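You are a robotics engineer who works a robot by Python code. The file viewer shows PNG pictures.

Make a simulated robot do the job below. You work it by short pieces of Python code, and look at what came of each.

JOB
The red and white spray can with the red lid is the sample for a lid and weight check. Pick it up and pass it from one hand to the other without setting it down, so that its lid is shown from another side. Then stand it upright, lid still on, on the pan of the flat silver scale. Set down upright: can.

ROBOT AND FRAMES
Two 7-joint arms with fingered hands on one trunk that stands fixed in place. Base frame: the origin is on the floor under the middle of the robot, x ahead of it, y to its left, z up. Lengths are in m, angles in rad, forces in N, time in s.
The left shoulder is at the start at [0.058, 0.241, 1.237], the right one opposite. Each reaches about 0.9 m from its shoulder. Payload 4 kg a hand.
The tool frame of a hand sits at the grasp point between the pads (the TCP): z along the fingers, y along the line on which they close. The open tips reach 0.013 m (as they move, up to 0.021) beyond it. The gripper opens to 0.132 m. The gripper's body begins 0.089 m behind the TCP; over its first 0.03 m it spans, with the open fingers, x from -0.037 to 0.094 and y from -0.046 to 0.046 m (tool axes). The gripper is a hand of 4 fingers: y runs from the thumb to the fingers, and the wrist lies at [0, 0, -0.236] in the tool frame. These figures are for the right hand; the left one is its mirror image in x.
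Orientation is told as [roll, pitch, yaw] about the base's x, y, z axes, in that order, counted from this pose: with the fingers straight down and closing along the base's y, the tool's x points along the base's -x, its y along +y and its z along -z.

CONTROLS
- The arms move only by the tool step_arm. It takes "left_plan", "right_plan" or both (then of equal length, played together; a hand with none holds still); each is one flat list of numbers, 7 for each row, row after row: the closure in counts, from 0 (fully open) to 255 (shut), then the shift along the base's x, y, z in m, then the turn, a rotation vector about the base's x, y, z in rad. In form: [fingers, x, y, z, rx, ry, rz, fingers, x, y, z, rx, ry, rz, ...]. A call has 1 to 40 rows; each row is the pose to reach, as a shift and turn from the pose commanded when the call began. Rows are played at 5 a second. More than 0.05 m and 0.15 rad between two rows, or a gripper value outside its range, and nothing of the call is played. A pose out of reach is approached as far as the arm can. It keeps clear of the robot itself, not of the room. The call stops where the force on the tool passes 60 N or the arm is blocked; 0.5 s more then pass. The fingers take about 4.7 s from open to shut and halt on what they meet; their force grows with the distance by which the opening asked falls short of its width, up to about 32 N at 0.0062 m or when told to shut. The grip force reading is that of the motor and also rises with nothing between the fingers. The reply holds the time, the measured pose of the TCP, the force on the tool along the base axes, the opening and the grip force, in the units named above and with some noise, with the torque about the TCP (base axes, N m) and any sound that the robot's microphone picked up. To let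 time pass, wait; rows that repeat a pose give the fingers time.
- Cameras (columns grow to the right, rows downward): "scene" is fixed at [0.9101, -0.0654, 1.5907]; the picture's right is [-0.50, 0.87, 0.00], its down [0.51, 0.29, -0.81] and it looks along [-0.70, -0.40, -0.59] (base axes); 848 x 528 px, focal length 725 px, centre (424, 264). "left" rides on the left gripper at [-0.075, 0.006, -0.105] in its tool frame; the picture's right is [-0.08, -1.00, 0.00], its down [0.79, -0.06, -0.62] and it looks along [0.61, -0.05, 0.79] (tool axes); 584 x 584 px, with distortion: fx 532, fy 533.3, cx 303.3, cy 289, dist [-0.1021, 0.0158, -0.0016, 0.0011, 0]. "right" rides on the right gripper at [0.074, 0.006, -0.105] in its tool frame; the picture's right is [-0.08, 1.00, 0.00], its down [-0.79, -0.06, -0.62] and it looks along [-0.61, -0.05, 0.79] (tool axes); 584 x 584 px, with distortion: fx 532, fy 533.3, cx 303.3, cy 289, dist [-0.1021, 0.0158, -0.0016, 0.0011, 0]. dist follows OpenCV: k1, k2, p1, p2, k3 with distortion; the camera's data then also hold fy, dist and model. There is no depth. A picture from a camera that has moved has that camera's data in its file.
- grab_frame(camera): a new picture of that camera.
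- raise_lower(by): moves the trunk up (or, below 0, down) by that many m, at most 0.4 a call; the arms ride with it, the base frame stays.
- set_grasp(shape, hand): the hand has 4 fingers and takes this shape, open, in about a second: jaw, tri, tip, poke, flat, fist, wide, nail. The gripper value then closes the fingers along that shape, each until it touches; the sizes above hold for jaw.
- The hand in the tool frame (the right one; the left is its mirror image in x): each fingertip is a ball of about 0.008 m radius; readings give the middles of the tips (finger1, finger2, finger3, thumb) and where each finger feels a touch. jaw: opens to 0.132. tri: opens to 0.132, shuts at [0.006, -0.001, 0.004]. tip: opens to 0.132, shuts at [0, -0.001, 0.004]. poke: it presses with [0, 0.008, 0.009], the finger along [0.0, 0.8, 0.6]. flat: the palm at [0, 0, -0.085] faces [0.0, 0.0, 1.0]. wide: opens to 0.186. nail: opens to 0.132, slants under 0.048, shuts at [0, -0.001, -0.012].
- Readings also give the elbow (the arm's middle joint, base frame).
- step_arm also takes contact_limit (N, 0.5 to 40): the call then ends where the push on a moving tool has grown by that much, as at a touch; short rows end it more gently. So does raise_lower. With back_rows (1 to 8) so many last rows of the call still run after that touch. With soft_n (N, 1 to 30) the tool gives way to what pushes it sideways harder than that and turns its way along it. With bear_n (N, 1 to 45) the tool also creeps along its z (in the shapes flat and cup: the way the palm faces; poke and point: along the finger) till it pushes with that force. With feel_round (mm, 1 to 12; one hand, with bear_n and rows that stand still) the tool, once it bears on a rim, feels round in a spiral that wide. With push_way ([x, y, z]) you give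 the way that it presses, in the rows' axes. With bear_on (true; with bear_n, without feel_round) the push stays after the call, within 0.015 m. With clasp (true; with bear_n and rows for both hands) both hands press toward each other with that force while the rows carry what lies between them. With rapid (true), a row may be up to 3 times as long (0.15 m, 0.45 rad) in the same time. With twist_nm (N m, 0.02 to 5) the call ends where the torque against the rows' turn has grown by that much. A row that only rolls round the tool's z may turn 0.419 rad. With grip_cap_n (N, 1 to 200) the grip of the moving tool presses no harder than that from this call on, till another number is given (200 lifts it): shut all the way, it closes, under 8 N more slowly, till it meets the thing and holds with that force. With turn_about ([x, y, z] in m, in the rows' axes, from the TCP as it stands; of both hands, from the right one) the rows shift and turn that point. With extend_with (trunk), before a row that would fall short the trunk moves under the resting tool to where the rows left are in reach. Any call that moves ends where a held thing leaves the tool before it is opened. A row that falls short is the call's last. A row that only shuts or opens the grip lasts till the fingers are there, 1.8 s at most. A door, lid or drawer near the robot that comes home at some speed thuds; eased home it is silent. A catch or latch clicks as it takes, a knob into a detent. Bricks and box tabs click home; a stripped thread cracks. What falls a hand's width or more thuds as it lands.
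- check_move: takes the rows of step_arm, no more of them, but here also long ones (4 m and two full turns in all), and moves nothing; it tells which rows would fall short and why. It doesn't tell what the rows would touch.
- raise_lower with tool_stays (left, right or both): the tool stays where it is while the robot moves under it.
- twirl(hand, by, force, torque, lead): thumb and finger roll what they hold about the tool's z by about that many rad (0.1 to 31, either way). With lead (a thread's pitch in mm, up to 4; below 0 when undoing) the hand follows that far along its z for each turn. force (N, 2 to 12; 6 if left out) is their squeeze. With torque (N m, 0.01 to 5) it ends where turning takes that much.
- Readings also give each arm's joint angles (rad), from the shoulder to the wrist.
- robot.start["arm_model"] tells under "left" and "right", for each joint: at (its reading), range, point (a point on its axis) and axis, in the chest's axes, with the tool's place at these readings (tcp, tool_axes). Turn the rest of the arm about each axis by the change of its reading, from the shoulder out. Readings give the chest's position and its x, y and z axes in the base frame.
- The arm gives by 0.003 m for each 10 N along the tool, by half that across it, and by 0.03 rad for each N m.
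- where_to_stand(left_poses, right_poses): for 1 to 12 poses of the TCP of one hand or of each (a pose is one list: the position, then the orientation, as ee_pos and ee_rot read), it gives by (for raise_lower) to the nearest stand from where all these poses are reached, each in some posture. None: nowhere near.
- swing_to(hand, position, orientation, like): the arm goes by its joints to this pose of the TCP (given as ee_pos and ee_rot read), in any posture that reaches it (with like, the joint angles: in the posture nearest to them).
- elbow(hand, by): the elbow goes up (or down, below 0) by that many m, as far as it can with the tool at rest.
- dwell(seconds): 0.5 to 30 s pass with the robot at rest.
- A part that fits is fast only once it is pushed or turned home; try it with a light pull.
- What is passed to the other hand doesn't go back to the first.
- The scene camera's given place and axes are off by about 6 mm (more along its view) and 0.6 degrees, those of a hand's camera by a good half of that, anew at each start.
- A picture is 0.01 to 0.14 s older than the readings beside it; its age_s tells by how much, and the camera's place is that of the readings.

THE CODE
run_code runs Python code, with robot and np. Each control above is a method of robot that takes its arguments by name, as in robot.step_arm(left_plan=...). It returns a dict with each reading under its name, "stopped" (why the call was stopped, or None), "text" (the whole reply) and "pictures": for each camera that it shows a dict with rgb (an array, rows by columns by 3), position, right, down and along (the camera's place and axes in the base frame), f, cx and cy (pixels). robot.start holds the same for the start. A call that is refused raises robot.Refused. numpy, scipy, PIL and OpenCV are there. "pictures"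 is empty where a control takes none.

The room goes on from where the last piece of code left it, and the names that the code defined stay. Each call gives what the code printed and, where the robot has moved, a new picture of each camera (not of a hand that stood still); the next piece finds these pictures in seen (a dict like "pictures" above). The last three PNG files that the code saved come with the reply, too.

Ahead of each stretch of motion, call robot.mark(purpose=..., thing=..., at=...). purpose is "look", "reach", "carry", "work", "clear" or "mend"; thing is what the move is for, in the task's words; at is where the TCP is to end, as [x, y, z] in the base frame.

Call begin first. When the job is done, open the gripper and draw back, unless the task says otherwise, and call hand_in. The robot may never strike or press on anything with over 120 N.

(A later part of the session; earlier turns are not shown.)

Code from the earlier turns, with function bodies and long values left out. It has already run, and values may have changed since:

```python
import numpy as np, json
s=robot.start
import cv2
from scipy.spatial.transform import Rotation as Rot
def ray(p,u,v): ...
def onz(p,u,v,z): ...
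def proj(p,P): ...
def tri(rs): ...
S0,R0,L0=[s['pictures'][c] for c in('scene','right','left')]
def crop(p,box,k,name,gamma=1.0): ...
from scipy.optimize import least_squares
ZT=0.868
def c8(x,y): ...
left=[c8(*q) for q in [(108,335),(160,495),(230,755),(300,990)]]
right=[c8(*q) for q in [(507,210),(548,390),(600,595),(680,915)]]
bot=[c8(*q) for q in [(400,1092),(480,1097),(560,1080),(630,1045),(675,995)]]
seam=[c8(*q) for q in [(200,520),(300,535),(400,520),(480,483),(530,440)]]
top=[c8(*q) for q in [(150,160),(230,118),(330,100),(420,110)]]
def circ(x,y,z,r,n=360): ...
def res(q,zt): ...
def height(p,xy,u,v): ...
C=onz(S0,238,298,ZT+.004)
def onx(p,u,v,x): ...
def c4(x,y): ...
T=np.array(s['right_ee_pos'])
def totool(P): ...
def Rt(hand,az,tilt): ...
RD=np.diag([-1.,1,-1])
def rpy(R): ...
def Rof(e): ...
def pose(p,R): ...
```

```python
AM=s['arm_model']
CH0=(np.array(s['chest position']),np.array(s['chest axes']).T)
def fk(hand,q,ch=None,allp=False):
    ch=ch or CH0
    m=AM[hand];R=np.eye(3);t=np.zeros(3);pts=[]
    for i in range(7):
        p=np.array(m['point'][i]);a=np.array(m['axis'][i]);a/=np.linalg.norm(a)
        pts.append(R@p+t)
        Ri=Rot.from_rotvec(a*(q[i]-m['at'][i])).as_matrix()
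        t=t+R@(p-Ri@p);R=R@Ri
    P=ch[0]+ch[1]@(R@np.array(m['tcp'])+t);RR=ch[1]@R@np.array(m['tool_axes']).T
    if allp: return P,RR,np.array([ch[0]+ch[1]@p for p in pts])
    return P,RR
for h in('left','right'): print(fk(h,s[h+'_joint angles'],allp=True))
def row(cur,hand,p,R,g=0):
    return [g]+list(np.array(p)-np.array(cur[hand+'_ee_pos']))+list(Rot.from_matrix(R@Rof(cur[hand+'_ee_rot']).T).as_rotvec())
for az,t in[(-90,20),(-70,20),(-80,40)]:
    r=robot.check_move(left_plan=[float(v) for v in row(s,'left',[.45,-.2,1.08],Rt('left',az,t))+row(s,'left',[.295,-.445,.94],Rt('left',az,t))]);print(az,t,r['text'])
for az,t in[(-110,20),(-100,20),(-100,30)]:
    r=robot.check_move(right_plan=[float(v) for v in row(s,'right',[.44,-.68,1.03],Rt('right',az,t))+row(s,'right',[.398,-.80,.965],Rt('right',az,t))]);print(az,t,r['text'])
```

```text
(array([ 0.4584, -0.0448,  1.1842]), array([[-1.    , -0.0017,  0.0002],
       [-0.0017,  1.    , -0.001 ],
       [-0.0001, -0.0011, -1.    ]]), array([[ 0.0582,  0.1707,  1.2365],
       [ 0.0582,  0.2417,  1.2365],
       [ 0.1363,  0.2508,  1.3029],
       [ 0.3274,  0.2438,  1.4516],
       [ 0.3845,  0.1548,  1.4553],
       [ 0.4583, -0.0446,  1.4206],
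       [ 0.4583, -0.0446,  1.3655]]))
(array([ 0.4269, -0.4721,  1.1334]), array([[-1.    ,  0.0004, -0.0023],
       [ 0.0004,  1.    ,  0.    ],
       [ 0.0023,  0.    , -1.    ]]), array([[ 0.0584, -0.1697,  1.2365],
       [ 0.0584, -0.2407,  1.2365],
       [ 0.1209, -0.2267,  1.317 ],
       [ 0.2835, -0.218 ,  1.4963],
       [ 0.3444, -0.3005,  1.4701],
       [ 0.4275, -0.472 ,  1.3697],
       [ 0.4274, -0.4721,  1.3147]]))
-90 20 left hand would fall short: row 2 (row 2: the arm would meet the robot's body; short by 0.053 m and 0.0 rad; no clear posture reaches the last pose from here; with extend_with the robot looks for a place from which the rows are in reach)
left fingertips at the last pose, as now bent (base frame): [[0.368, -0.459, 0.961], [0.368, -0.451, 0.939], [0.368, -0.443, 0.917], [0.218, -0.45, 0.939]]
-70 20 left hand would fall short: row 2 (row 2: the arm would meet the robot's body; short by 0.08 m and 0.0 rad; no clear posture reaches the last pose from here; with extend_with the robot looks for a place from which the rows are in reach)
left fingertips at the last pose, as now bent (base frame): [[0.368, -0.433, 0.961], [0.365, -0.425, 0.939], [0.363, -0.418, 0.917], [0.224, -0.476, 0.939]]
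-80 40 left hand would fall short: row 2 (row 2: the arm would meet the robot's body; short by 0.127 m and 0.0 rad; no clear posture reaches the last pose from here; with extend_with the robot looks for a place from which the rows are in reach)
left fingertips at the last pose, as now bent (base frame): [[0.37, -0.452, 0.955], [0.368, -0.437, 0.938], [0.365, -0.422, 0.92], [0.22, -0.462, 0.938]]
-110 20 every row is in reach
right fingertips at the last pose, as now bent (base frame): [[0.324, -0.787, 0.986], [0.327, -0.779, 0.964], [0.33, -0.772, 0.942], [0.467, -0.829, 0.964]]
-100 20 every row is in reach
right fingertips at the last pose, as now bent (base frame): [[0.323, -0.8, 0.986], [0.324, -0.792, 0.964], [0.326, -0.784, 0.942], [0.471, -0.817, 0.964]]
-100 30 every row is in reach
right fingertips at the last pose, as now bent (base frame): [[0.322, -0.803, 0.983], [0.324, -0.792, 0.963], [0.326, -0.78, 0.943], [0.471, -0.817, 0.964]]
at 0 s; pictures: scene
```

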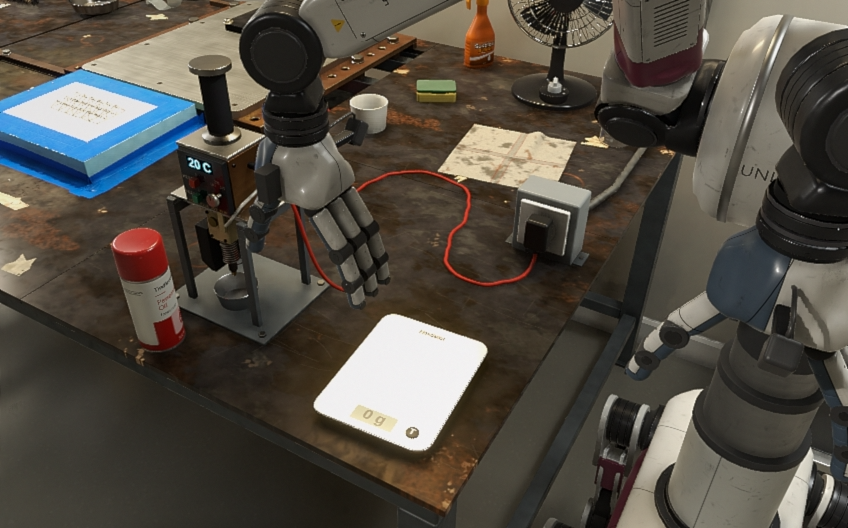

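```python
import time,re
def short(r):
    t=r['text'].split('\n')[0]
    return t[:230]
t0=time.time()
for p in ([.30,-.435,.94],[.30,-.435,.985]):
  for az in(-90,-100,-110,-120,-130):
    for t in(0,15,30):
        r=robot.check_move(left_plan=[float(v) for v in row(s,'left',[.45,-.2,1.05],Rt('left',az,t))+row(s,'left',p,Rt('left',az,t))]);print(p,az,t,short(r))
print(time.time()-t0)
```

```text
[0.3, -0.435, 0.94] -90 0 left hand would fall short: row 2 (row 2: the arm would meet the robot's body; short by 0.024 m and 0.0 rad; no clear posture reaches the last pose from here; with extend_with the robot looks for a place from which the rows are in
[0.3, -0.435, 0.94] -90 15 left hand would fall short: row 2 (row 2: the arm would meet the robot's body; short by 0.032 m and 0.0 rad; no clear posture reaches the last pose from here; with extend_with the robot looks for a place from which the rows are in
[0.3, -0.435, 0.94] -90 30 left hand would fall short: row 2 (row 2: the arm would meet the robot's body; short by 0.061 m and 0.0 rad; no clear posture reaches the last pose from here; with extend_with the robot looks for a place from which the rows are in
[0.3, -0.435, 0.94] -100 0 left hand would fall short: row 2 (row 2: the arm would meet the robot's body; short by 0.042 m and 0.0 rad; no clear posture reaches the last pose from here; with extend_with the robot looks for a place from which the rows are in
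[0.3, -0.435, 0.94] -100 15 left hand would fall short: row 2 (row 2: the arm would meet the robot's body; short by 0.037 m and 0.0 rad; no clear posture reaches the last pose from here; with extend_with the robot looks for a place from which the rows are in
[0.3, -0.435, 0.94] -100 30 left hand would fall short: row 2 (row 2: the arm would meet the robot's body; short by 0.075 m and 0.0 rad; no clear posture reaches the last pose from here; with extend_with the robot looks for a place from which the rows are in
[0.3, -0.435, 0.94] -110 0 left hand would fall short: row 2 (row 2: the arm would meet the robot's body; short by 0.111 m and 0.0 rad; no clear posture reaches the last pose from here; with extend_with the robot looks for a place from which the rows are in
[0.3, -0.435, 0.94] -110 15 left hand would fall short: row 2 (row 2: the arm would meet the robot's body; short by 0.059 m and 0.0 rad; no clear posture reaches the last pose from here; with extend_with the robot looks for a place from which the rows are in
[0.3, -0.435, 0.94] -110 30 left hand would fall short: row 2 (row 2: the arm would meet the robot's body; short by 0.077 m and 0.0 rad; no clear posture reaches the last pose from here; with extend_with the robot looks for a place from which the rows are in
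[0.3, -0.435, 0.94] -120 0 left hand would fall short: row 2 (row 2: the arm would meet the robot's body; short by 0.186 m and 0.0 rad; no clear posture reaches the last pose from here; with extend_with the robot looks for a place from which the rows are in
[0.3, -0.435, 0.94] -120 15 left hand would fall short: row 2 (row 2: the arm would meet the robot's body; short by 0.099 m and 0.0 rad; no clear posture reaches the last pose from here; with extend_with the robot looks for a place from which the rows are in
[0.3, -0.435, 0.94] -120 30 left hand would fall short: row 2 (row 2: the arm would meet the robot's body; short by 0.108 m and 0.0 rad; no clear posture reaches the last pose from here; with extend_with the robot looks for a place from which the rows are in
[0.3, -0.435, 0.94] -130 0 left hand would fall short: row 2 (row 2: joint 3, 7 at its end (1 is at the shoulder); short by 0.301 m and 0.0 rad; no clear posture reaches the last pose from here; with extend_with the robot looks for a place from which the ro
[0.3, -0.435, 0.94] -130 15 left hand would fall short: row 2 (row 2: the arm would meet the robot's body; short by 0.185 m and 0.0 rad; no clear posture reaches the last pose from here; with extend_with the robot looks for a place from which the rows are in
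[0.3, -0.435, 0.94] -130 30 left hand would fall short: row 2 (row 2: the arm would meet the robot's body; short by 0.159 m and 0.0 rad; no clear posture reaches the last pose from here; with extend_with the robot looks for a place from which the rows are in
[0.3, -0.435, 0.985] -90 0 left hand would fall short: row 2 (row 2: the arm would meet the robot's body; short by 0.017 m and 0.0 rad; no clear posture reaches the last pose from here; with extend_with the robot looks for a place from which the rows are in
[0.3, -0.435, 0.985] -90 15 left hand would fall short: row 2 (row 2: the arm would meet the robot's body; short by 0.031 m and 0.0 rad; no clear posture reaches the last pose from here; with extend_with the robot looks for a place from which the rows are in
[0.3, -0.435, 0.985] -90 30 left hand would fall short: row 2 (row 2: the arm would meet the robot's body; short by 0.058 m and 0.0 rad; no clear posture reaches the last pose from here; with extend_with the robot looks for a place from which the rows are in
[0.3, -0.435, 0.985] -100 0 left hand would fall short: row 2 (row 2: the arm would meet the robot's body; short by 0.031 m and 0.0 rad; no clear posture reaches the last pose from here; with extend_with the robot looks for a place from which the rows are in
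[0.3, -0.435, 0.985] -100 15 left hand would fall short: row 2 (row 2: the arm would meet the robot's body; short by 0.035 m and 0.0 rad; no clear posture reaches the last pose from here; with extend_with the robot looks for a place from which the rows are in
[0.3, -0.435, 0.985] -100 30 left hand would fall short: row 2 (row 2: the arm would meet the robot's body; short by 0.069 m and 0.0 rad; no clear posture reaches the last pose from here; with extend_with the robot looks for a place from which the rows are in
[0.3, -0.435, 0.985] -110 0 left hand would fall short: row 2 (row 2: the arm would meet the robot's body; short by 0.071 m and 0.0 rad; no clear posture reaches the last pose from here; with extend_with the robot looks for a place from which the rows are in
[0.3, -0.435, 0.985] -110 15 left hand would fall short: row 2 (row 2: the arm would meet the robot's body; short by 0.049 m and 0.0 rad; no clear posture reaches the last pose from here; with extend_with the robot looks for a place from which the rows are in
[0.3, -0.435, 0.985] -110 30 left hand would fall short: row 2 (row 2: the arm would meet the robot's body; short by 0.069 m and 0.0 rad; no clear posture reaches the last pose from here; with extend_with the robot looks for a place from which the rows are in
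[0.3, -0.435, 0.985] -120 0 left hand would fall short: row 2 (row 2: the arm would meet the robot's body; short by 0.149 m and 0.0 rad; no clear posture reaches the last pose from here; with extend_with the robot looks for a place from which the rows are in
[0.3, -0.435, 0.985] -120 15 left hand would fall short: row 2 (row 2: the arm would meet the robot's body; short by 0.089 m and 0.0 rad; no clear posture reaches the last pose from here; with extend_with the robot looks for a place from which the rows are in
[0.3, -0.435, 0.985] -120 30 left hand would fall short: row 2 (row 2: the arm would meet the robot's body; short by 0.1 m and 0.0 rad; no clear posture reaches the last pose from here; with extend_with the robot looks for a place from which the rows are in r
[0.3, -0.435, 0.985] -130 0 left hand would fall short: row 2 (row 2: joint 3, 7 at its end (1 is at the shoulder); short by 0.275 m and 0.0 rad; no clear posture reaches the last pose from here; with extend_with the robot looks for a place from which the ro
[0.3, -0.435, 0.985] -130 15 left hand would fall short: row 2 (row 2: the arm would meet the robot's body; short by 0.159 m and 0.0 rad; no clear posture reaches the last pose from here; with extend_with the robot looks for a place from which the rows are in
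[0.3, -0.435, 0.985] -130 30 left hand would fall short: row 2 (row 2: the arm would meet the robot's body; short by 0.149 m and 0.0 rad; no clear posture reaches the last pose from here; with extend_with the robot looks for a place from which the rows are in
14.748339891433716
at 0 s; pictures: scene
```

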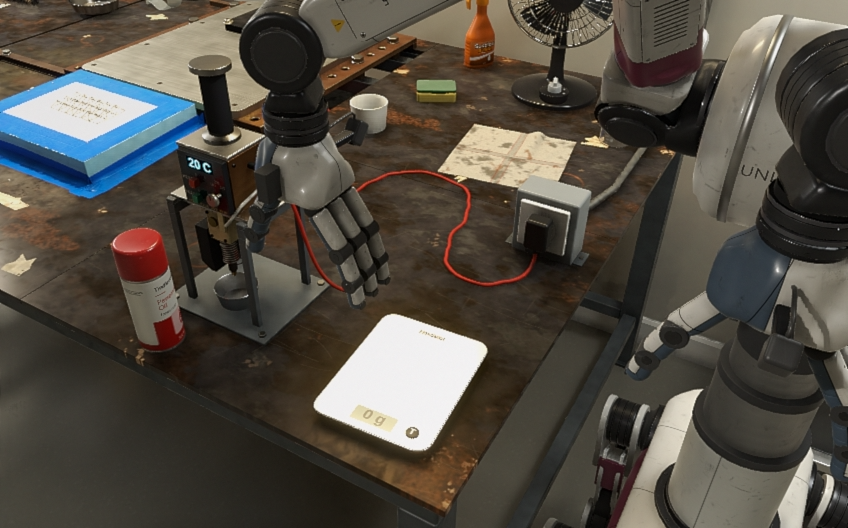

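```python
def sh(r):
    t=r['text'].split('\n')[0]
    if 'every row' in t: return 'ok'
    m=re.findall(r'short by ([\d.]+) m',t);return ','.join(m)+('*' if 'no clear posture' not in t else '')
for z in(.94,.985):
  for x in(.26,.28,.30,.32):
    o=[]
    for y in(-.405,-.415,-.425,-.435):
        for az in(-90,):
            r=robot.check_move(left_plan=[float(v) for v in row(s,'left',[.42,-.2,1.05],Rt('left',az,0))+row(s,'left',[x,y,z],Rt('left',az,0))])
            w=robot.where_to_stand(left_poses=[pose([x,y,z],Rt('left',az,0))])
            o.append((y,sh(r),w['text']))
    print(z,x,o)
crop(S0,(600,280,848,528),4,'l.png',0.7)
crop(S0,(230,190,410,320),7,'r.png',0.7)
```

```text
code8:12: UserWarning: Gimbal lock detected. Setting third angle to zero since it is not possible to uniquely determine all angles.
  w=robot.where_to_stand(left_poses=[pose([x,y,z],Rt('left',az,0))])
0.94 0.26 [(-0.405, 'ok', 'by: -0.1'), (-0.415, 'ok', 'by: 0.0'), (-0.425, '0.008', 'by: None'), (-0.435, '0.02', 'by: None')]
0.94 0.28 [(-0.405, 'ok', 'by: -0.1'), (-0.415, 'ok', 'by: 0.0'), (-0.425, '0.009', 'by: None'), (-0.435, '0.021', 'by: None')]
0.94 0.3 [(-0.405, 'ok', 'by: -0.1'), (-0.415, 'ok', 'by: -0.1'), (-0.425, '0.011', 'by: None'), (-0.435, '0.023', 'by: None')]
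0.94 0.32 [(-0.405, 'ok', 'by: -0.1'), (-0.415, 'ok', 'by: -0.1'), (-0.425, '0.014', 'by: None'), (-0.435, '0.026', 'by: None')]
0.985 0.26 [(-0.405, 'ok', 'by: 0.0'), (-0.415, 'ok', 'by: 0.0'), (-0.425, '0.006', 'by: None'), (-0.435, '0.018', 'by: None')]
0.985 0.28 [(-0.405, 'ok', 'by: 0.0'), (-0.415, 'ok', 'by: 0.0'), (-0.425, '0.004', 'by: None'), (-0.435, '0.017', 'by: None')]
0.985 0.3 [(-0.405, 'ok', 'by: -0.1'), (-0.415, 'ok', 'by: 0.0'), (-0.425, '0.005', 'by: None'), (-0.435, '0.017', 'by: None')]
0.985 0.32 [(-0.405, 'ok', 'by: -0.1'), (-0.415, 'ok', 'by: -0.1'), (-0.425, '0.006', 'by: None'), (-0.435, '0.017', 'by: None')]
at 0 s; pictures: scene, l.png, r.png
```

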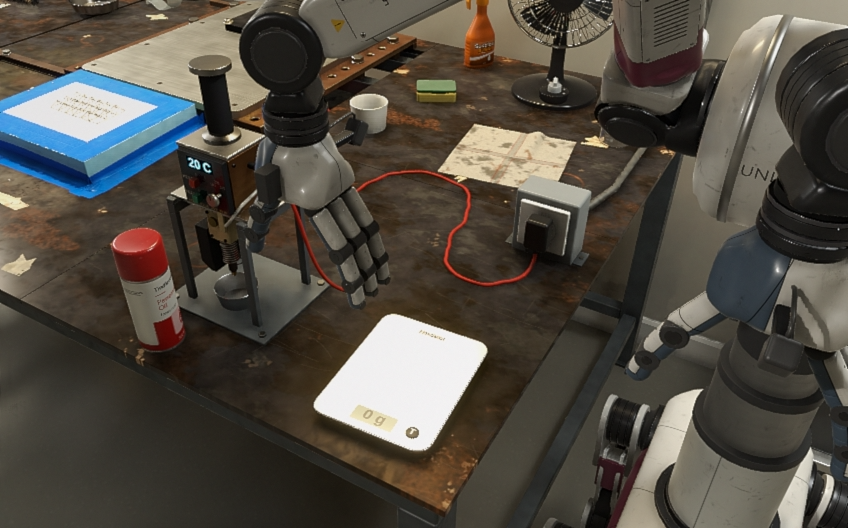

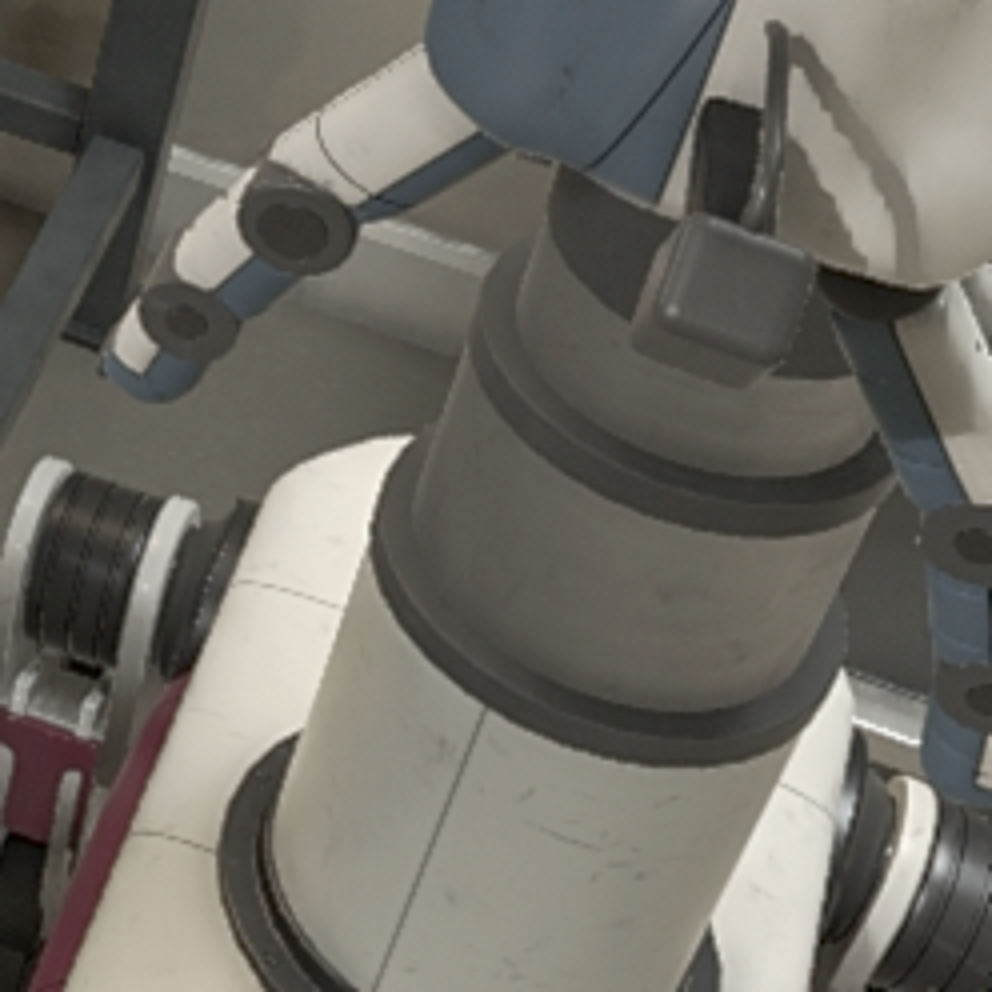

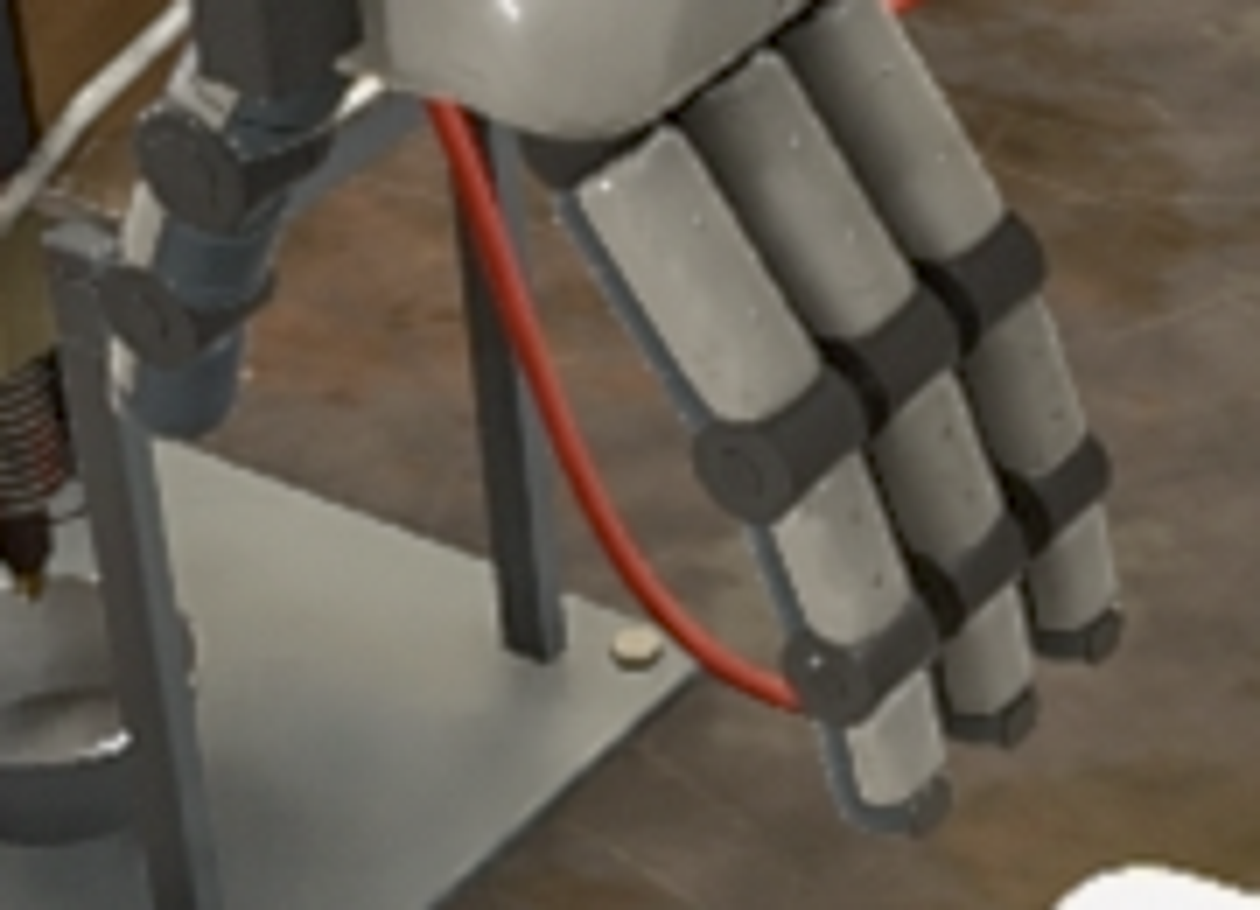

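```python
import warnings; warnings.filterwarnings('ignore')
def tips(cur,h): return np.array(cur[h+'_ee_pos'])+np.array(cur[h+'_fingertips'])@Rof(cur[h+'_ee_rot']).T
P3=np.vstack([tips(s,'right'),tips(s,'left')[3]])
U=np.array([[230+x/7-.5,190+y/7-.5] for x,y in[(1070,615),(985,697),(885,785),(180,385)]]+[[600+150/4-.5,280+355/4-.5]])
print(proj(S0,P3)-U)
def adj(p,d):
    q=dict(p);R=Rot.from_rotvec(d[3:]).as_matrix()
    q['position']=np.array(p['position'])+d[:3]
    for k in('right','down','along'): q[k]=R@np.array(p[k])
    return q
pairs=[((444.4,510.8),(564,50.5)),((450.8,490.5),(1687/3-.5,20/3-.5)),((445.5,503.8),(1683/3-.5,118/3-.5))]
def rs(d):
    S=adj(S0,d[:6]);Rr=adj(R0,d[6:])
    o=list(((proj(S,P3)-U)/1.0).ravel())
    for a,b in pairs:
        (o1,d1),(o2,d2)=ray(S,*a),ray(Rr,*b);n=np.cross(d1,d2);o.append((o1-o2)@n/np.linalg.norm(n)/.001)
    return o+list(d[:3]/.005)+list(d[3:6]/.008)+list(d[6:9]/.003)+list(d[9:]/.005)
f=least_squares(rs,np.zeros(12));print(f.x,f.fun)
dS=f.x[:6];S1=adj(S0,dS);R1=adj(R0,f.x[6:])
for a,b in pairs: print(tri([ray(S1,*a),ray(R1,*b)]))
ZT=np.mean([tri([ray(S1,*a),ray(R1,*b)])[0][2] for a,b in pairs])
Sraw=S0;S0=S1
f2=least_squares(res,[.39,-.81,.033,.13,.18],args=(ZT,));print('can',ZT,f2.x)
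m=(Sraw['rgb'].min(2)>200).astype(np.uint8);m[:305]=0;m[:,:300]=0;m[:,500:]=0;m[460:]=0
cs=max(cv2.findContours(m,cv2.RETR_EXTERNAL,cv2.CHAIN_APPROX_NONE)[0],key=len)[:,0]
for h in(.015,.02,.025,.03):
    W=np.array([onz(S0,u,v,ZT+h)[:2] for u,v in cs]);rc=cv2.minAreaRect(W.astype(np.float32));print(h,rc,cv2.boxPoints(rc).tolist())
    print('  right cam edge',onz(R1,270,18,ZT+h),onz(R1,390,1,ZT+h),onz(R1,238,0,ZT+h))
for nm,b,t in[('post1',(193,297),(172,197)),('post2',(257,325),(242,224))]:
    B=onz(S0,*b,ZT+.004);print(nm,B,height(S0,B[:2],*t))
```

```text
[[6.7817 6.5108]
 [6.802  6.7765]
 [9.6049 7.2096]
 [8.7769 8.5826]
 [9.3619 4.9804]]
[-0.0035  0.0027 -0.002   0.0114 -0.0032 -0.0002 -0.0021  0.0026  0.0005  0.0029  0.0021  0.0019] [-0.9718 -0.3996 -1.154  -0.1842  1.4397  0.2059  0.8293  0.7602  0.3166 -0.3086  0.0829  0.5161 -0.974  -0.7028  0.5319 -0.398   1.42   -0.4027
 -0.0299 -0.7144  0.8554  0.1637  0.5885  0.4162  0.3753]
(array([ 0.4517, -0.2899,  0.8611]), [np.float64(4.145246832446064e-05), np.float64(4.145246832452074e-05)])
(array([ 0.4228, -0.2967,  0.8605]), [np.float64(0.00025804756125571916), np.float64(0.0002580475612558129)])
(array([ 0.4433, -0.2936,  0.8614]), [np.float64(0.00048702167790717405), np.float64(0.0004870216779071698)])
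can 0.8610355849452608 [ 0.4003 -0.7947  0.0331  0.1289  0.1741]
0.015 ((0.3000923693180084, -0.4359070956707001), (0.22056150436401367, 0.16954874992370605), 3.9709882736206055) [[0.18420565128326416, -0.35897332429885864], [0.19594711065292358, -0.5281150341033936], [0.4159790873527527, -0.5128408670425415], [0.40423762798309326, -0.3436991572380066]]
  right cam edge [ 0.4163 -0.4902  0.876 ] [ 0.4117 -0.4141  0.876 ] [ 0.404 -0.509  0.876]
0.02 ((0.304347425699234, -0.4332890510559082), (0.21901413798332214, 0.16835922002792358), 3.9710097312927246) [[0.1892736852169037, -0.3568950891494751], [0.2009328305721283, -0.5248501300811768], [0.41942116618156433, -0.5096830129623413], [0.4077620208263397, -0.34172797203063965]]
  right cam edge [ 0.4154 -0.4898  0.881 ] [ 0.4109 -0.4148  0.881 ] [ 0.4033 -0.5084  0.881 ]
0.025 ((0.3086024820804596, -0.43067100644111633), (0.21746665239334106, 0.16716966032981873), 3.970991849899292) [[0.19434183835983276, -0.3548167943954468], [0.205918550491333, -0.5215851068496704], [0.4228631258010864, -0.5065252184867859], [0.4112864136695862, -0.33975690603256226]]
  right cam edge [ 0.4146 -0.4895  0.886 ] [ 0.41   -0.4155  0.886 ] [ 0.4026 -0.5078  0.886 ]
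0.03 ((0.3128575086593628, -0.4280528724193573), (0.21591921150684357, 0.16598016023635864), 3.9709699153900146) [[0.19940994679927826, -0.35273832082748413], [0.21090422570705414, -0.5183200240135193], [0.42630505561828613, -0.5033674240112305], [0.41481077671051025, -0.3377857208251953]]
  right cam edge [ 0.4137 -0.4891  0.891 ] [ 0.4092 -0.4162  0.891 ] [ 0.4018 -0.5072  0.891 ]
post1 [ 0.3116 -0.8187  0.865 ] [ 0.3093 -0.8169  1.048 ]
post2 [ 0.3124 -0.6877  0.865 ] [ 0.3104 -0.6858  1.0461]
at 0 s; pictures: none, as the robot has not moved
```

```python
from scipy.interpolate import CubicSpline, PchipInterpolator
from scipy.spatial.transform import Slerp, RotationSpline
CAN=np.array([.400,-.795,ZT])
cmd={h:(np.array(s[h+'_ee_pos']),Rof(s[h+'_ee_rot'])) for h in('left','right')}
def mk(hand,poses,base=None):
    p0,Q0=base or cmd[hand];o=[]
    for g,p,R in poses: o+=[float(g)]+[float(v) for v in np.array(p)-p0]+[float(v) for v in Rot.from_matrix(R@Q0.T).as_rotvec()]
    return o
RG=Rt('right',-107,20);PG=CAN+[0,0,.098];PRE=PG-.11*RG[:,2]
for H,azr,azl in[([.52,-.2,1.13],40,-65),([.52,-.22,1.12],30,-75),([.53,-.25,1.10],20,-85)]:
    H=np.array(H);RH=Rt('right',azr,20);LH=Rt('left',azl,0);PL=H-[0,0,.043];LP=Rt('left',-90,0)
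    l0=(0,*cmd['left'])
    rr=[(62,PRE,RG),(62,PG,RG),(127,PG+[.02,.02,.06],RG),(127,[.55,-.55,1.10],Rt('right',-50,20)),(127,H,RH),(127,H,RH),(62,H-.08*RH[:,2],RH)]+[(62,[.50,-.50,1.2],Rt('right',0,20))]*3
    ll=[l0,l0,l0,(62,PL-.16*LH[:,2],LH),(62,PL-.11*LH[:,2],LH),(62,PL,LH),(127,PL,LH),(127,PL,LH),(127,[.29,-.41,.98],LP),(127,[.29,-.41,.932],LP)]
    r=robot.check_move(right_plan=mk('right',rr),left_plan=mk('left',ll));print(H,azr,r['text'],'\n')
print(r.keys())
```

```text
[ 0.52 -0.2   1.13] 40 right hand would fall short: row 8 (row 8: joint 7 at its end (1 is at the shoulder); short by 0.033 m and 0.733 rad; another posture of the arm reaches the last pose; with extend_with the robot looks for a place from which the rows are in reach)
left fingertips at the last pose, as now bent (base frame): [[0.363, -0.416, 0.956], [0.363, -0.416, 0.933], [0.363, -0.416, 0.91], [0.213, -0.415, 0.933]]
right fingertips at the last pose, as now bent (base frame): [[0.513, -0.574, 1.221], [0.505, -0.574, 1.199], [0.497, -0.574, 1.177], [0.504, -0.425, 1.199]] 

[ 0.52 -0.22  1.12] 30 right hand would fall short: row 7, 8 (row 7: joint 4 at its end (1 is at the shoulder); short by 0.041 m and 0.0 rad; another posture of the arm reaches the last pose; with extend_with the robot looks for a place from which the rows are in reach)
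left fingertips at the last pose, as now bent (base frame): [[0.363, -0.416, 0.956], [0.363, -0.416, 0.933], [0.363, -0.416, 0.91], [0.213, -0.415, 0.933]]
right fingertips at the last pose, as now bent (base frame): [[0.513, -0.574, 1.221], [0.505, -0.574, 1.199], [0.497, -0.574, 1.177], [0.504, -0.425, 1.199]] 

[ 0.53 -0.25  1.1 ] 20 right hand would fall short: row 7, 8 (row 7: joint 4 at its end (1 is at the shoulder); short by 0.056 m and 0.0 rad; another posture of the arm reaches the last pose; with extend_with the robot looks for a place from which the rows are in reach)
left fingertips at the last pose, as now bent (base frame): [[0.363, -0.416, 0.956], [0.363, -0.416, 0.933], [0.363, -0.416, 0.91], [0.213, -0.415, 0.933]]
right fingertips at the last pose, as now bent (base frame): [[0.513, -0.574, 1.221], [0.505, -0.574, 1.199], [0.497, -0.574, 1.177], [0.504, -0.425, 1.199]] 

dict_keys(['stopped', 'text', 'right hand would fall short', 'left fingertips at the last pose, as now bent (base frame)', 'right fingertips at the last pose, as now bent (base frame)', 'pictures'])
at 0 s; pictures: scene
```

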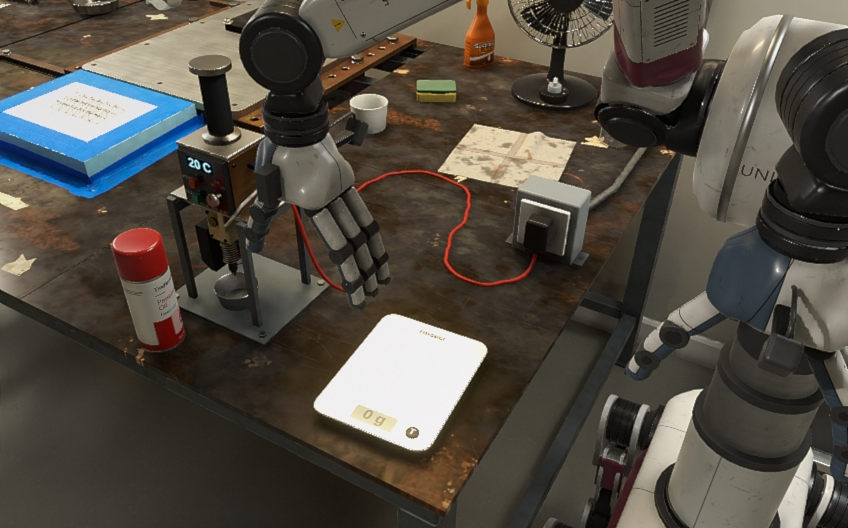

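```python
def ik(hand,q0,p,R,ch=None):
    rg=np.array(AM[hand]['range']);q=np.array(q0,float)
    def e(q):
        P,Q=fk(hand,q,ch);return np.r_[P-p,0.3*Rot.from_matrix(Q@R.T).as_rotvec(),0.003*(q-q0)]
    f=least_squares(e,np.clip(q,rg[:,0]+1e-3,rg[:,1]-1e-3),bounds=(rg[:,0],rg[:,1]),max_nfev=15)
    return f.x,np.linalg.norm(f.fun[:6])
def sim(hand,q,poses,n=6,start=None):
    p0,Q0=start or cmd[hand];q=np.array(q)
    for g,p,R in poses:
        sl=Slerp([0,1],Rot.from_matrix([Q0,R]))
        for t in np.linspace(0,1,n+1)[1:]:
            q,er=ik(hand,q,p0+(np.array(p)-p0)*t,sl(t).as_matrix())
        print(np.array(p),q.round(2),round(er,4),'elbow',fk(hand,q,allp=True)[2][3].round(2))
        p0,Q0=np.array(p),R
    return q
H=np.array([.54,-.2,1.13]);RH=Rt('right',40,20);LH=Rt('left',-65,0);PL=H-[0,0,.043]
rr=[(62,PRE,RG),(62,PG,RG),(127,PG+[.02,.02,.06],RG),(127,[.58,-.58,1.10],Rt('right',-50,20)),(127,[.60,-.35,1.12],Rt('right',0,20)),(127,H,RH),(62,H-.08*RH[:,2],RH),(62,[.48,-.48,1.2],RH)]
sim('right',s['right_joint angles'],rr)
ll=[l0,l0,l0,l0,(62,PL-.16*LH[:,2],LH),(62,PL,LH),(127,PL,LH),(127,PL,LH),(127,[.29,-.41,.98],LP),(127,[.29,-.41,.932],LP)]
sim('left',s['left_joint angles'],ll[4:6]+ll[8:])
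print(robot.check_move(right_plan=mk('right',rr+rr[-1:]*2),left_plan=mk('left',ll))['text'])
```

```text
[ 0.4302 -0.6962  0.9967] [ 1.46 -0.21 -1.29  1.5  -2.86  0.5   0.02] 0.0 elbow [ 0.4  -0.2   1.18]
[ 0.4   -0.795  0.959] [ 1.36  0.07 -1.28  1.28 -2.85  0.43  0.02] 0.0 elbow [ 0.39 -0.29  1.15]
[ 0.42  -0.775  1.019] [ 1.49 -0.   -1.31  1.36 -2.86  0.46 -0.07] 0.0 elbow [ 0.4  -0.27  1.19]
[ 0.58 -0.58  1.1 ] [ 2.15 -0.22 -0.75  1.96 -2.86 -0.58 -0.92] 0.0001 elbow [ 0.36 -0.19  1.39]
[ 0.6  -0.35  1.12] [ 2.47  1.2   0.5   2.25 -2.86 -0.82 -3.  ] 0.0132 elbow [ 0.17 -0.56  1.32]
[ 0.54 -0.2   1.13] [ 2.68  1.02  0.35  2.29 -2.86 -0.19 -3.  ] 0.0467 elbow [ 0.17 -0.53  1.39]
[ 0.4824 -0.2483  1.1574] [ 2.97  1.05  0.09  2.37 -2.86 -0.13 -3.  ] 0.0598 elbow [ 0.12 -0.54  1.4 ]
[ 0.48 -0.48  1.2 ] [ 2.97  1.03 -0.24  1.37 -2.86  1.09 -3.  ] 0.1061 elbow [ 0.12 -0.54  1.4 ]
[ 0.4724 -0.055   1.087 ] [ 1.06  0.79  1.68  2.19 -0.51  0.24  0.05] 0.0001 elbow [0.29 0.46 1.1 ]
[ 0.54  -0.2    1.087] [ 1.19  0.33  1.62  1.76 -0.44  0.29  0.04] 0.0 elbow [0.36 0.32 1.1 ]
[ 0.29 -0.41  0.98] [ 0.81 -0.2   1.53  1.42 -0.7   0.06 -0.09] 0.0 elbow [0.29 0.14 1.  ]
[ 0.29  -0.41   0.932] [ 0.62 -0.21  1.64  1.29 -0.79 -0.1  -0.21] 0.0 elbow [0.24 0.14 0.96]
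right hand would fall short: row 5, 6 (row 5: joint 5 at its end (1 is at the shoulder); short by 0.131 m and 0.576 rad; another posture of the arm reaches the last pose; with extend_with the robot looks for a place from which the rows are in reach)
left fingertips at the last pose, as now bent (base frame): [[0.363, -0.416, 0.956], [0.363, -0.416, 0.933], [0.363, -0.416, 0.91], [0.213, -0.415, 0.933]]
right fingertips at the last pose, as now bent (base frame): [[0.537, -0.529, 1.221], [0.531, -0.534, 1.199], [0.525, -0.539, 1.177], [0.435, -0.42, 1.199]]
at 0 s; pictures: scene
```

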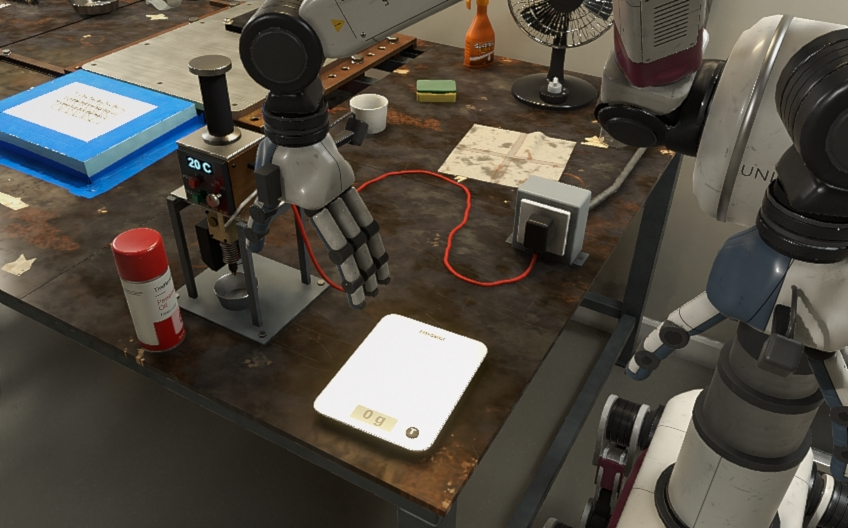

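```python
def Rd(az,t): return Rt('right',az,t)@np.diag([-1.,-1,1])
for azp,t in[(-100,30),(-100,25),(-95,25)]:
    RG=Rd(azp,t);PG=CAN+[0,0,.096];PRE=PG-.11*RG[:,2]
    H=np.array([.54,-.19,1.12]);RH=Rd(32,t);LH=Rt('left',-62,0);PL=H-[0,0,.046]
    rr=[(62,PRE,RG),(62,PG,RG),(127,PG+[.02,.02,.06],RG),(127,[.56,-.62,1.08],Rd(-60,t)),(127,[.60,-.38,1.11],Rd(-10,t)),(127,H,RH),(62,H-.08*RH[:,2],RH),(62,[.50,-.48,1.2],Rd(20,t))]
    print(azp,t);sim('right',s['right_joint angles'],rr,n=8)
    ll=[l0,l0,l0,l0,(62,PL-.16*LH[:,2],LH),(62,PL,LH),(127,PL,LH),(127,PL,LH),(127,[.29,-.41,.98],LP),(127,[.29,-.41,.928],LP)]
    print(robot.check_move(right_plan=mk('right',rr+rr[-1:]*2),left_plan=mk('left',ll))['text'].split('\n')[0])
```

```text
-100 30
[ 0.4165 -0.7012  1.012 ] [ 2.04  0.09 -0.72  1.69 -1.2  -0.45  0.94] 0.0 elbow [ 0.38 -0.29  1.36]
[ 0.4   -0.795  0.957] [ 1.85  0.33 -0.74  1.42 -1.23 -0.39  0.92] 0.0 elbow [ 0.37 -0.37  1.29]
[ 0.42  -0.775  1.017] [ 2.03  0.29 -0.73  1.48 -1.2  -0.47  0.78] 0.0 elbow [ 0.36 -0.36  1.35]
[ 0.56 -0.62  1.08] [ 2.33  0.09 -0.54  1.84 -2.36 -0.44  1.47] 0.0 elbow [ 0.33 -0.29  1.44]
[ 0.6  -0.38  1.11] [ 2.69  0.65  0.03  2.2  -2.86 -0.7   0.78] 0.0 elbow [ 0.21 -0.45  1.46]
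[ 0.54 -0.19  1.12] [ 2.6   0.96  0.38  2.34 -2.86 -0.38  0.16] 0.0 elbow [ 0.19 -0.51  1.4 ]
[ 0.4812 -0.2267  1.16  ] [ 2.97  1.39  0.3   2.49 -2.06 -0.58 -0.78] 0.0001 elbow [ 0.1  -0.58  1.3 ]
[ 0.5  -0.48  1.2 ] [ 2.94  1.95  0.83  2.01 -1.56 -1.19 -1.71] 0.0 elbow [ 0.05 -0.57  1.13]
every row is in reach
-100 25
[ 0.4173 -0.6968  1.0035] [ 1.83 -0.08 -0.9   1.69 -0.87 -0.33  0.83] 0.0 elbow [ 0.4  -0.24  1.29]
[ 0.4   -0.795  0.957] [ 1.66  0.18 -0.93  1.41 -0.9  -0.28  0.82] 0.0 elbow [ 0.39 -0.33  1.24]
[ 0.42  -0.775  1.017] [ 1.84  0.14 -0.91  1.49 -0.91 -0.35  0.71] 0.0 elbow [ 0.39 -0.31  1.3 ]
[ 0.56 -0.62  1.08] [ 1.69 -0.4  -1.3   1.86 -0.54  0.42  0.39] 0.0001 elbow [ 0.39 -0.13  1.26]
[ 0.6  -0.38  1.11] [ 2.32 -0.4  -0.66  2.23 -0.39  1.02 -0.69] 0.0 elbow [ 0.32 -0.12  1.43]
[ 0.54 -0.19  1.12] [ 2.49 -0.4  -0.48  2.37 -0.84  1.4  -0.96] 0.0 elbow [ 0.28 -0.12  1.47]
[ 0.4785 -0.2284  1.1538] [ 2.6  -0.33 -0.65  2.51 -1.07  1.49 -1.01] 0.0027 elbow [ 0.26 -0.15  1.5 ]
[ 0.5  -0.48  1.2 ] [ 2.53  0.11 -1.08  2.03 -1.38  1.49 -0.8 ] 0.0 elbow [ 0.27 -0.31  1.5 ]
right hand would fall short: row 7 (row 7: joint 4 at its end (1 is at the shoulder); short by 0.006 m and 0.0 rad; another posture of the arm reaches the last pose; with extend_with the robot looks for a place from which the rows are in reach)
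-95 25
[ 0.4087 -0.6957  1.0035] [ 2.16  0.3  -0.48  1.79 -1.78 -0.79  1.29] 0.0 elbow [ 0.35 -0.36  1.38]
[ 0.4   -0.795  0.957] [ 1.98  0.5  -0.51  1.49 -1.85 -0.68  1.23] 0.0 elbow [ 0.34 -0.42  1.32]
[ 0.42  -0.775  1.017] [ 2.14  0.43 -0.55  1.56 -1.75 -0.7   1.09] 0.0 elbow [ 0.33 -0.4   1.37]
[ 0.56 -0.62  1.08] [ 2.37  0.23 -0.4   1.86 -2.35 -0.7   1.32] 0.0 elbow [ 0.32 -0.33  1.45]
[ 0.6  -0.38  1.11] [ 2.6   0.96  0.24  2.23 -2.86 -0.89  0.47] 0.0001 elbow [ 0.19 -0.52  1.39]
[ 0.54 -0.19  1.12] [ 2.43  1.13  0.57  2.37 -2.86 -0.46 -0.01] 0.0 elbow [ 0.19 -0.54  1.34]
[ 0.4785 -0.2284  1.1538] [ 2.97  1.54  0.27  2.51 -2.17 -0.59 -0.82] 0.0028 elbow [ 0.09 -0.58  1.25]
[ 0.5  -0.48  1.2 ] [ 2.86  2.    0.88  2.03 -1.55 -1.09 -1.75] 0.0 elbow [ 0.04 -0.56  1.12]
right hand would fall short: row 7 (row 7: joint 4 at its end (1 is at the shoulder); short by 0.006 m and 0.0 rad; another posture of the arm reaches the last pose; with extend_with the robot looks for a place from which the rows are in reach)
at 0 s; pictures: scene
```

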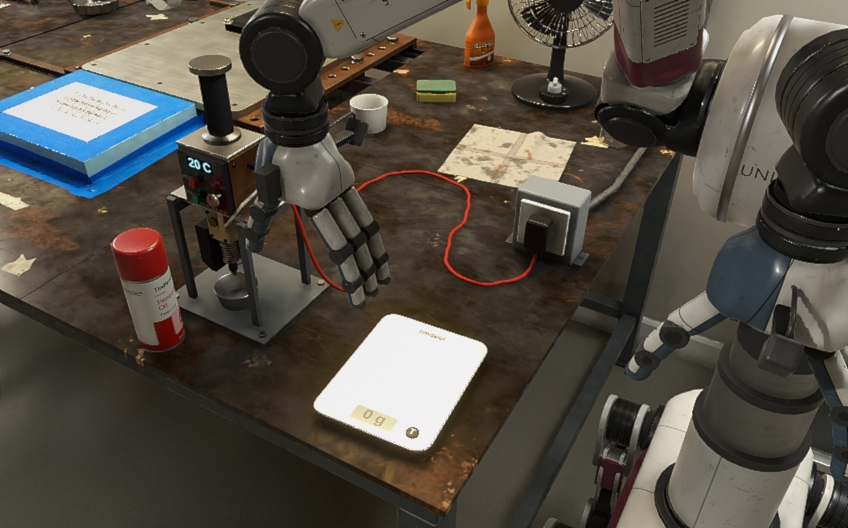

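```python
def ease(t): return 0.5-0.5*np.cos(np.pi*np.clip(t,0,1))
def trap(t,a=.25):
    # smooth ramp up, cruise, ramp down
    tt=np.linspace(0,1,401);v=np.minimum(ease(tt/a),ease((1-tt)/a));c=np.cumsum(v);c=(c-c[0])/(c[-1]-c[0]);return np.interp(t,tt,c)
def path(way,Rf,n,R0=None,a=.25):
    # way: rows of [g,x,y,z,az,tilt]
    W=np.array(way,float)
    d=np.sqrt((np.diff(W[:,1:4],axis=0)**2).sum(1)+(np.radians(np.diff(W[:,4:6],axis=0))**2).sum(1)*.09)
    u=np.r_[0,np.cumsum(d)]/d.sum();sp=PchipInterpolator(u,W)
    off=Rot.from_matrix(R0@Rf(*W[0,4:]).T).as_rotvec() if R0 is not None else np.zeros(3)
    out=[]
    for t in trap(np.arange(1,n+1)/n,a):
        w=sp(t);out.append((w[0],w[1:4],Rot.from_rotvec(off*(1-t)).as_matrix()@Rf(w[4],w[5])))
    return out
def steps(hand,ps):
    p,R=cmd[hand];m=[0,0]
    for g,p2,R2 in ps:
        m=[max(m[0],np.linalg.norm(p2-p)),max(m[1],Rot.from_matrix(R2@R.T).magnitude())];p,R=p2,R2
    return np.round(m,3)
TI=30
RG=Rd(-105,TI);PG=CAN+[0,0,.096];PRE=PG-.11*RG[:,2]
ap=path([[0,*cmd['right'][0],0,90],[25,.51,-.53,1.10,-25,45],[50,.50,-.64,1.06,-70,TI],[62,*PRE,-105,TI]],Rd,24,cmd['right'][1])
print(steps('right',ap))
q=sim('right',s['right_joint angles'],ap[1::2],n=2)
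H=np.array([.55,-.18,1.11]);RH=Rd(35,TI);LH=Rt('left',-58,0);PL=H-[0,0,.046]
rr=[(62,PG,RG),(127,PG+[.02,.02,.06],RG),(127,[.55,-.64,1.08],Rd(-65,TI)),(127,[.61,-.40,1.10],Rd(-12,TI)),(127,H,RH),(62,H-.08*RH[:,2],RH),(62,[.52,-.48,1.2],Rd(20,TI))]
print();sim('right',q,rr,n=8,start=ap[-1][1:])
print(robot.check_move(right_plan=mk('right',ap+rr))['text'])
```

```text
[0.023 0.143]
[ 0.4308 -0.473   1.1331] [ 2.52 -0.13 -0.91  1.82 -2.45  1.06  0.44] 0.0 elbow [ 0.28 -0.22  1.5 ]
[ 0.45   -0.4784  1.1285] [ 2.57 -0.09 -0.88  1.88 -2.33  0.93  0.39] 0.0 elbow [ 0.27 -0.23  1.51]
[ 0.4804 -0.4921  1.1196] [ 2.66  0.   -0.78  1.98 -2.09  0.64  0.24] 0.0 elbow [ 0.24 -0.26  1.53]
[ 0.5032 -0.5114  1.1092] [ 2.71  0.11 -0.69  2.08 -1.5   0.4  -0.24] 0.0001 elbow [ 0.23 -0.3   1.53]
[ 0.51   -0.534   1.0982] [ 2.51 -0.03 -0.79  2.14 -0.91  0.59 -0.52] 0.0 elbow [ 0.29 -0.25  1.49]
[ 0.5086 -0.5663  1.0868] [ 2.33 -0.13 -0.84  2.15 -0.53  0.64 -0.53] 0.0 elbow [ 0.33 -0.22  1.45]
[ 0.5052 -0.6048  1.0744] [ 2.15 -0.21 -0.89  2.07 -0.22  0.51 -0.45] 0.0 elbow [ 0.36 -0.19  1.4 ]
[ 0.5001 -0.6395  1.0603] [ 1.99 -0.24 -0.96  1.92 -0.02  0.24 -0.35] 0.0 elbow [ 0.38 -0.18  1.35]
[ 0.4816 -0.6673  1.043 ] [ 1.87 -0.22 -1.03  1.77  0.08 -0.03 -0.26] 0.0 elbow [ 0.39 -0.19  1.31]
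[ 0.4488 -0.69    1.0246] [ 1.78 -0.17 -1.08  1.66  0.14 -0.25 -0.16] 0.0 elbow [ 0.4  -0.21  1.28]
[ 0.4282 -0.7012  1.0139] [ 1.73 -0.13 -1.1   1.6   0.17 -0.36 -0.11] 0.0 elbow [ 0.4  -0.22  1.27]
[ 0.4247 -0.703   1.012 ] [ 1.72 -0.12 -1.11  1.58  0.17 -0.38 -0.1 ] 0.0 elbow [ 0.4  -0.23  1.26]

[ 0.4   -0.795  0.957] [ 1.58  0.15 -1.1   1.34  0.18 -0.33 -0.09] 0.0 elbow [ 0.39 -0.32  1.21]
[ 0.42  -0.775  1.017] [ 1.71  0.08 -1.12  1.4   0.15 -0.39 -0.15] 0.0 elbow [ 0.4  -0.29  1.26]
[ 0.55 -0.64  1.08] [ 2.04 -0.2  -0.93  1.79 -0.09  0.19 -0.39] 0.0 elbow [ 0.38 -0.2   1.36]
[ 0.61 -0.4   1.1 ] [ 2.29 -0.38 -0.71  2.14 -0.51  0.91 -0.57] 0.0 elbow [ 0.33 -0.13  1.43]
[ 0.55 -0.18  1.11] [ 2.5  -0.4  -0.46  2.29 -0.94  1.29 -0.9 ] 0.0 elbow [ 0.28 -0.12  1.47]
[ 0.4932 -0.2197  1.15  ] [ 2.63 -0.35 -0.6   2.44 -1.15  1.37 -0.93] 0.0 elbow [ 0.25 -0.14  1.51]
[ 0.52 -0.48  1.2 ] [ 2.55  0.09 -1.03  1.96 -1.45  1.37 -0.7 ] 0.0 elbow [ 0.27 -0.3   1.5 ]
every row is in reach
right fingertips at the last pose, as now bent (base frame): [[0.488, -0.413, 1.178], [0.499, -0.409, 1.198], [0.51, -0.405, 1.218], [0.549, -0.55, 1.199]]
at 0 s; pictures: scene
```

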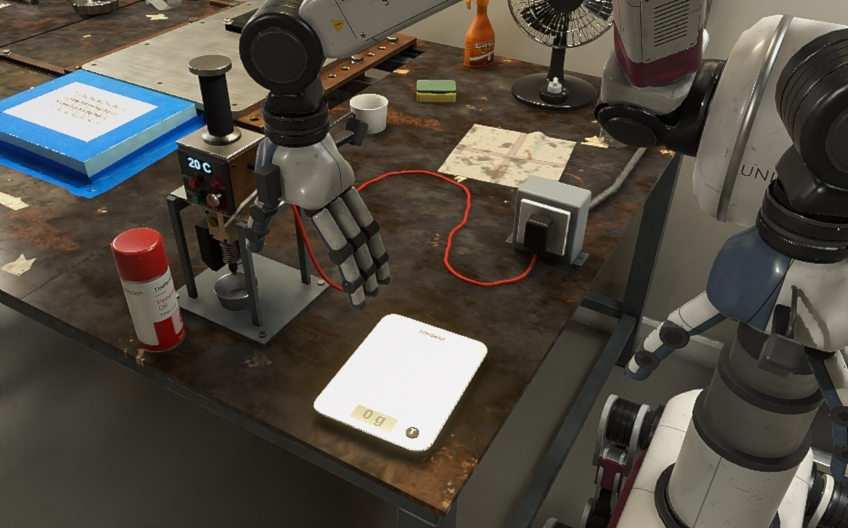

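```python
def handpts(op):
    o=op/2+.019;P=[]
    for x in(-.034,.034):
        for z in(-.09,-.05,0,.021): P.append([x,o if z>-.09 else .046,z])
    for z in(-.05,-.02,0,.021):
        for x in(-.012,.012):P+=[[x,-o,z],[x,-o+.02,z]]
    for x in(-.04,.04):
        for y in(-.05,.05):
            for z in(-.09,-.14,-.2,-.26):P.append([x,y,z])
    P+=[[.094,y,z] for y in(-.015,.025) for z in(-.089,-.125)]
    return np.array(P)
def boxd(P,lo,hi): return np.linalg.norm(np.maximum(0,np.maximum(np.array(lo)-P,P-np.array(hi))),axis=1).min()
def clear(ps):
    a=[];b=[]
    for g,p,R in ps:
        P=p+handpts(.132*(1-g/255))@R.T
        a.append(min(boxd(P,[.17,-.83,.86],[.32,-.68,1.16]),boxd(P,[.3,-.78,1.05],[.335,-.70,1.12]),boxd(P,[.22,-.78,1.1],[.295,-.71,1.26])))
        b.append(np.linalg.norm(P[:,:2]-CAN[:2],axis=1).min()-.033)
    return min(a),min(b)
c=clear(ap);print(c);assert min(c)>.015
def go(right=None,left=None,**kw):
    global cur
    a={}
    if right is not None:a['right_plan']=mk('right',right)
    if left is not None:a['left_plan']=mk('left',left)
    cur=robot.step_arm(**a,**kw)
    for h,ps in(('right',right),('left',left)):
        if ps is not None:
            cmd[h]=(np.array(ps[-1][1]),ps[-1][2]) if not cur['stopped'] else (np.array(cur[h+'_ee_pos']),Rof(cur[h+'_ee_rot']))
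            print(h,'err',np.array(cur[h+'_ee_pos'])-ps[-1][1],Rot.from_matrix(Rof(cur[h+'_ee_rot'])@ps[-1][2].T).as_rotvec())
    print(cur['text']);return cur
robot.mark(purpose='reach',thing='red and white spray can',at=[float(v) for v in PG])
r1=go(right=ap)
```

```text
(np.float64(0.03179246330418023), np.float64(0.052438299582255266))
right err [0.0001 0.0002 0.0017] [-0.0005 -0.0025  0.0019]
t: 5.2
left_ee_pos: [0.4587, -0.0442, 1.1846]
left_ee_rot: [-0.001, 0.001, 0.001]
left_force: [1.4, 0.6, 0.2]
left_ft_torque: [-0.04, 0.01, 0.0]
left_grip_width: 0.132
left_grip_force: 0.0
left_shape: jaw
left_fingertips: [[-0.0238, 0.0742, 0.0046], [-0.0007, 0.074, 0.005], [0.0233, 0.0738, 0.0049], [-0.0002, -0.0758, 0.0035]]
left_joint angles: [2.307, 0.089, 1.218, 1.497, 2.3, 1.408, -0.353]
left_elbow: [0.3237, 0.2435, 1.454]
right_ee_pos: [0.4248, -0.7028, 1.0137]
right_ee_rot: [0.005, -1.047, -1.835]
right_force: [0.6, 0.0, -0.2]
right_ft_torque: [-0.02, -0.01, 0.01]
right_grip_width: 0.1015
right_grip_force: 0.1
right_shape: jaw
right_fingertips: [[0.0233, 0.0585, 0.0055], [0.0002, 0.0597, 0.0043], [-0.0234, 0.0586, 0.0049], [0.0003, -0.06, 0.004]]
right_joint angles: [1.676, -0.143, -1.164, 1.585, 0.344, -0.393, -0.227]
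right_elbow: [0.4019, -0.2205, 1.2521]
right joints allow a turn about the tool's z of: [3.84, -3.84]
trunk travel left (down, up): [-0.249, 0.102]
chest position: [0.0381, 0.0006, 1.2376]
chest axes: [[0.9995, 0.0, -0.0311], [0.0, 1.0, -0.0001], [0.0311, 0.0001, 0.9995]]
at 5 s; pictures: scene, right
```

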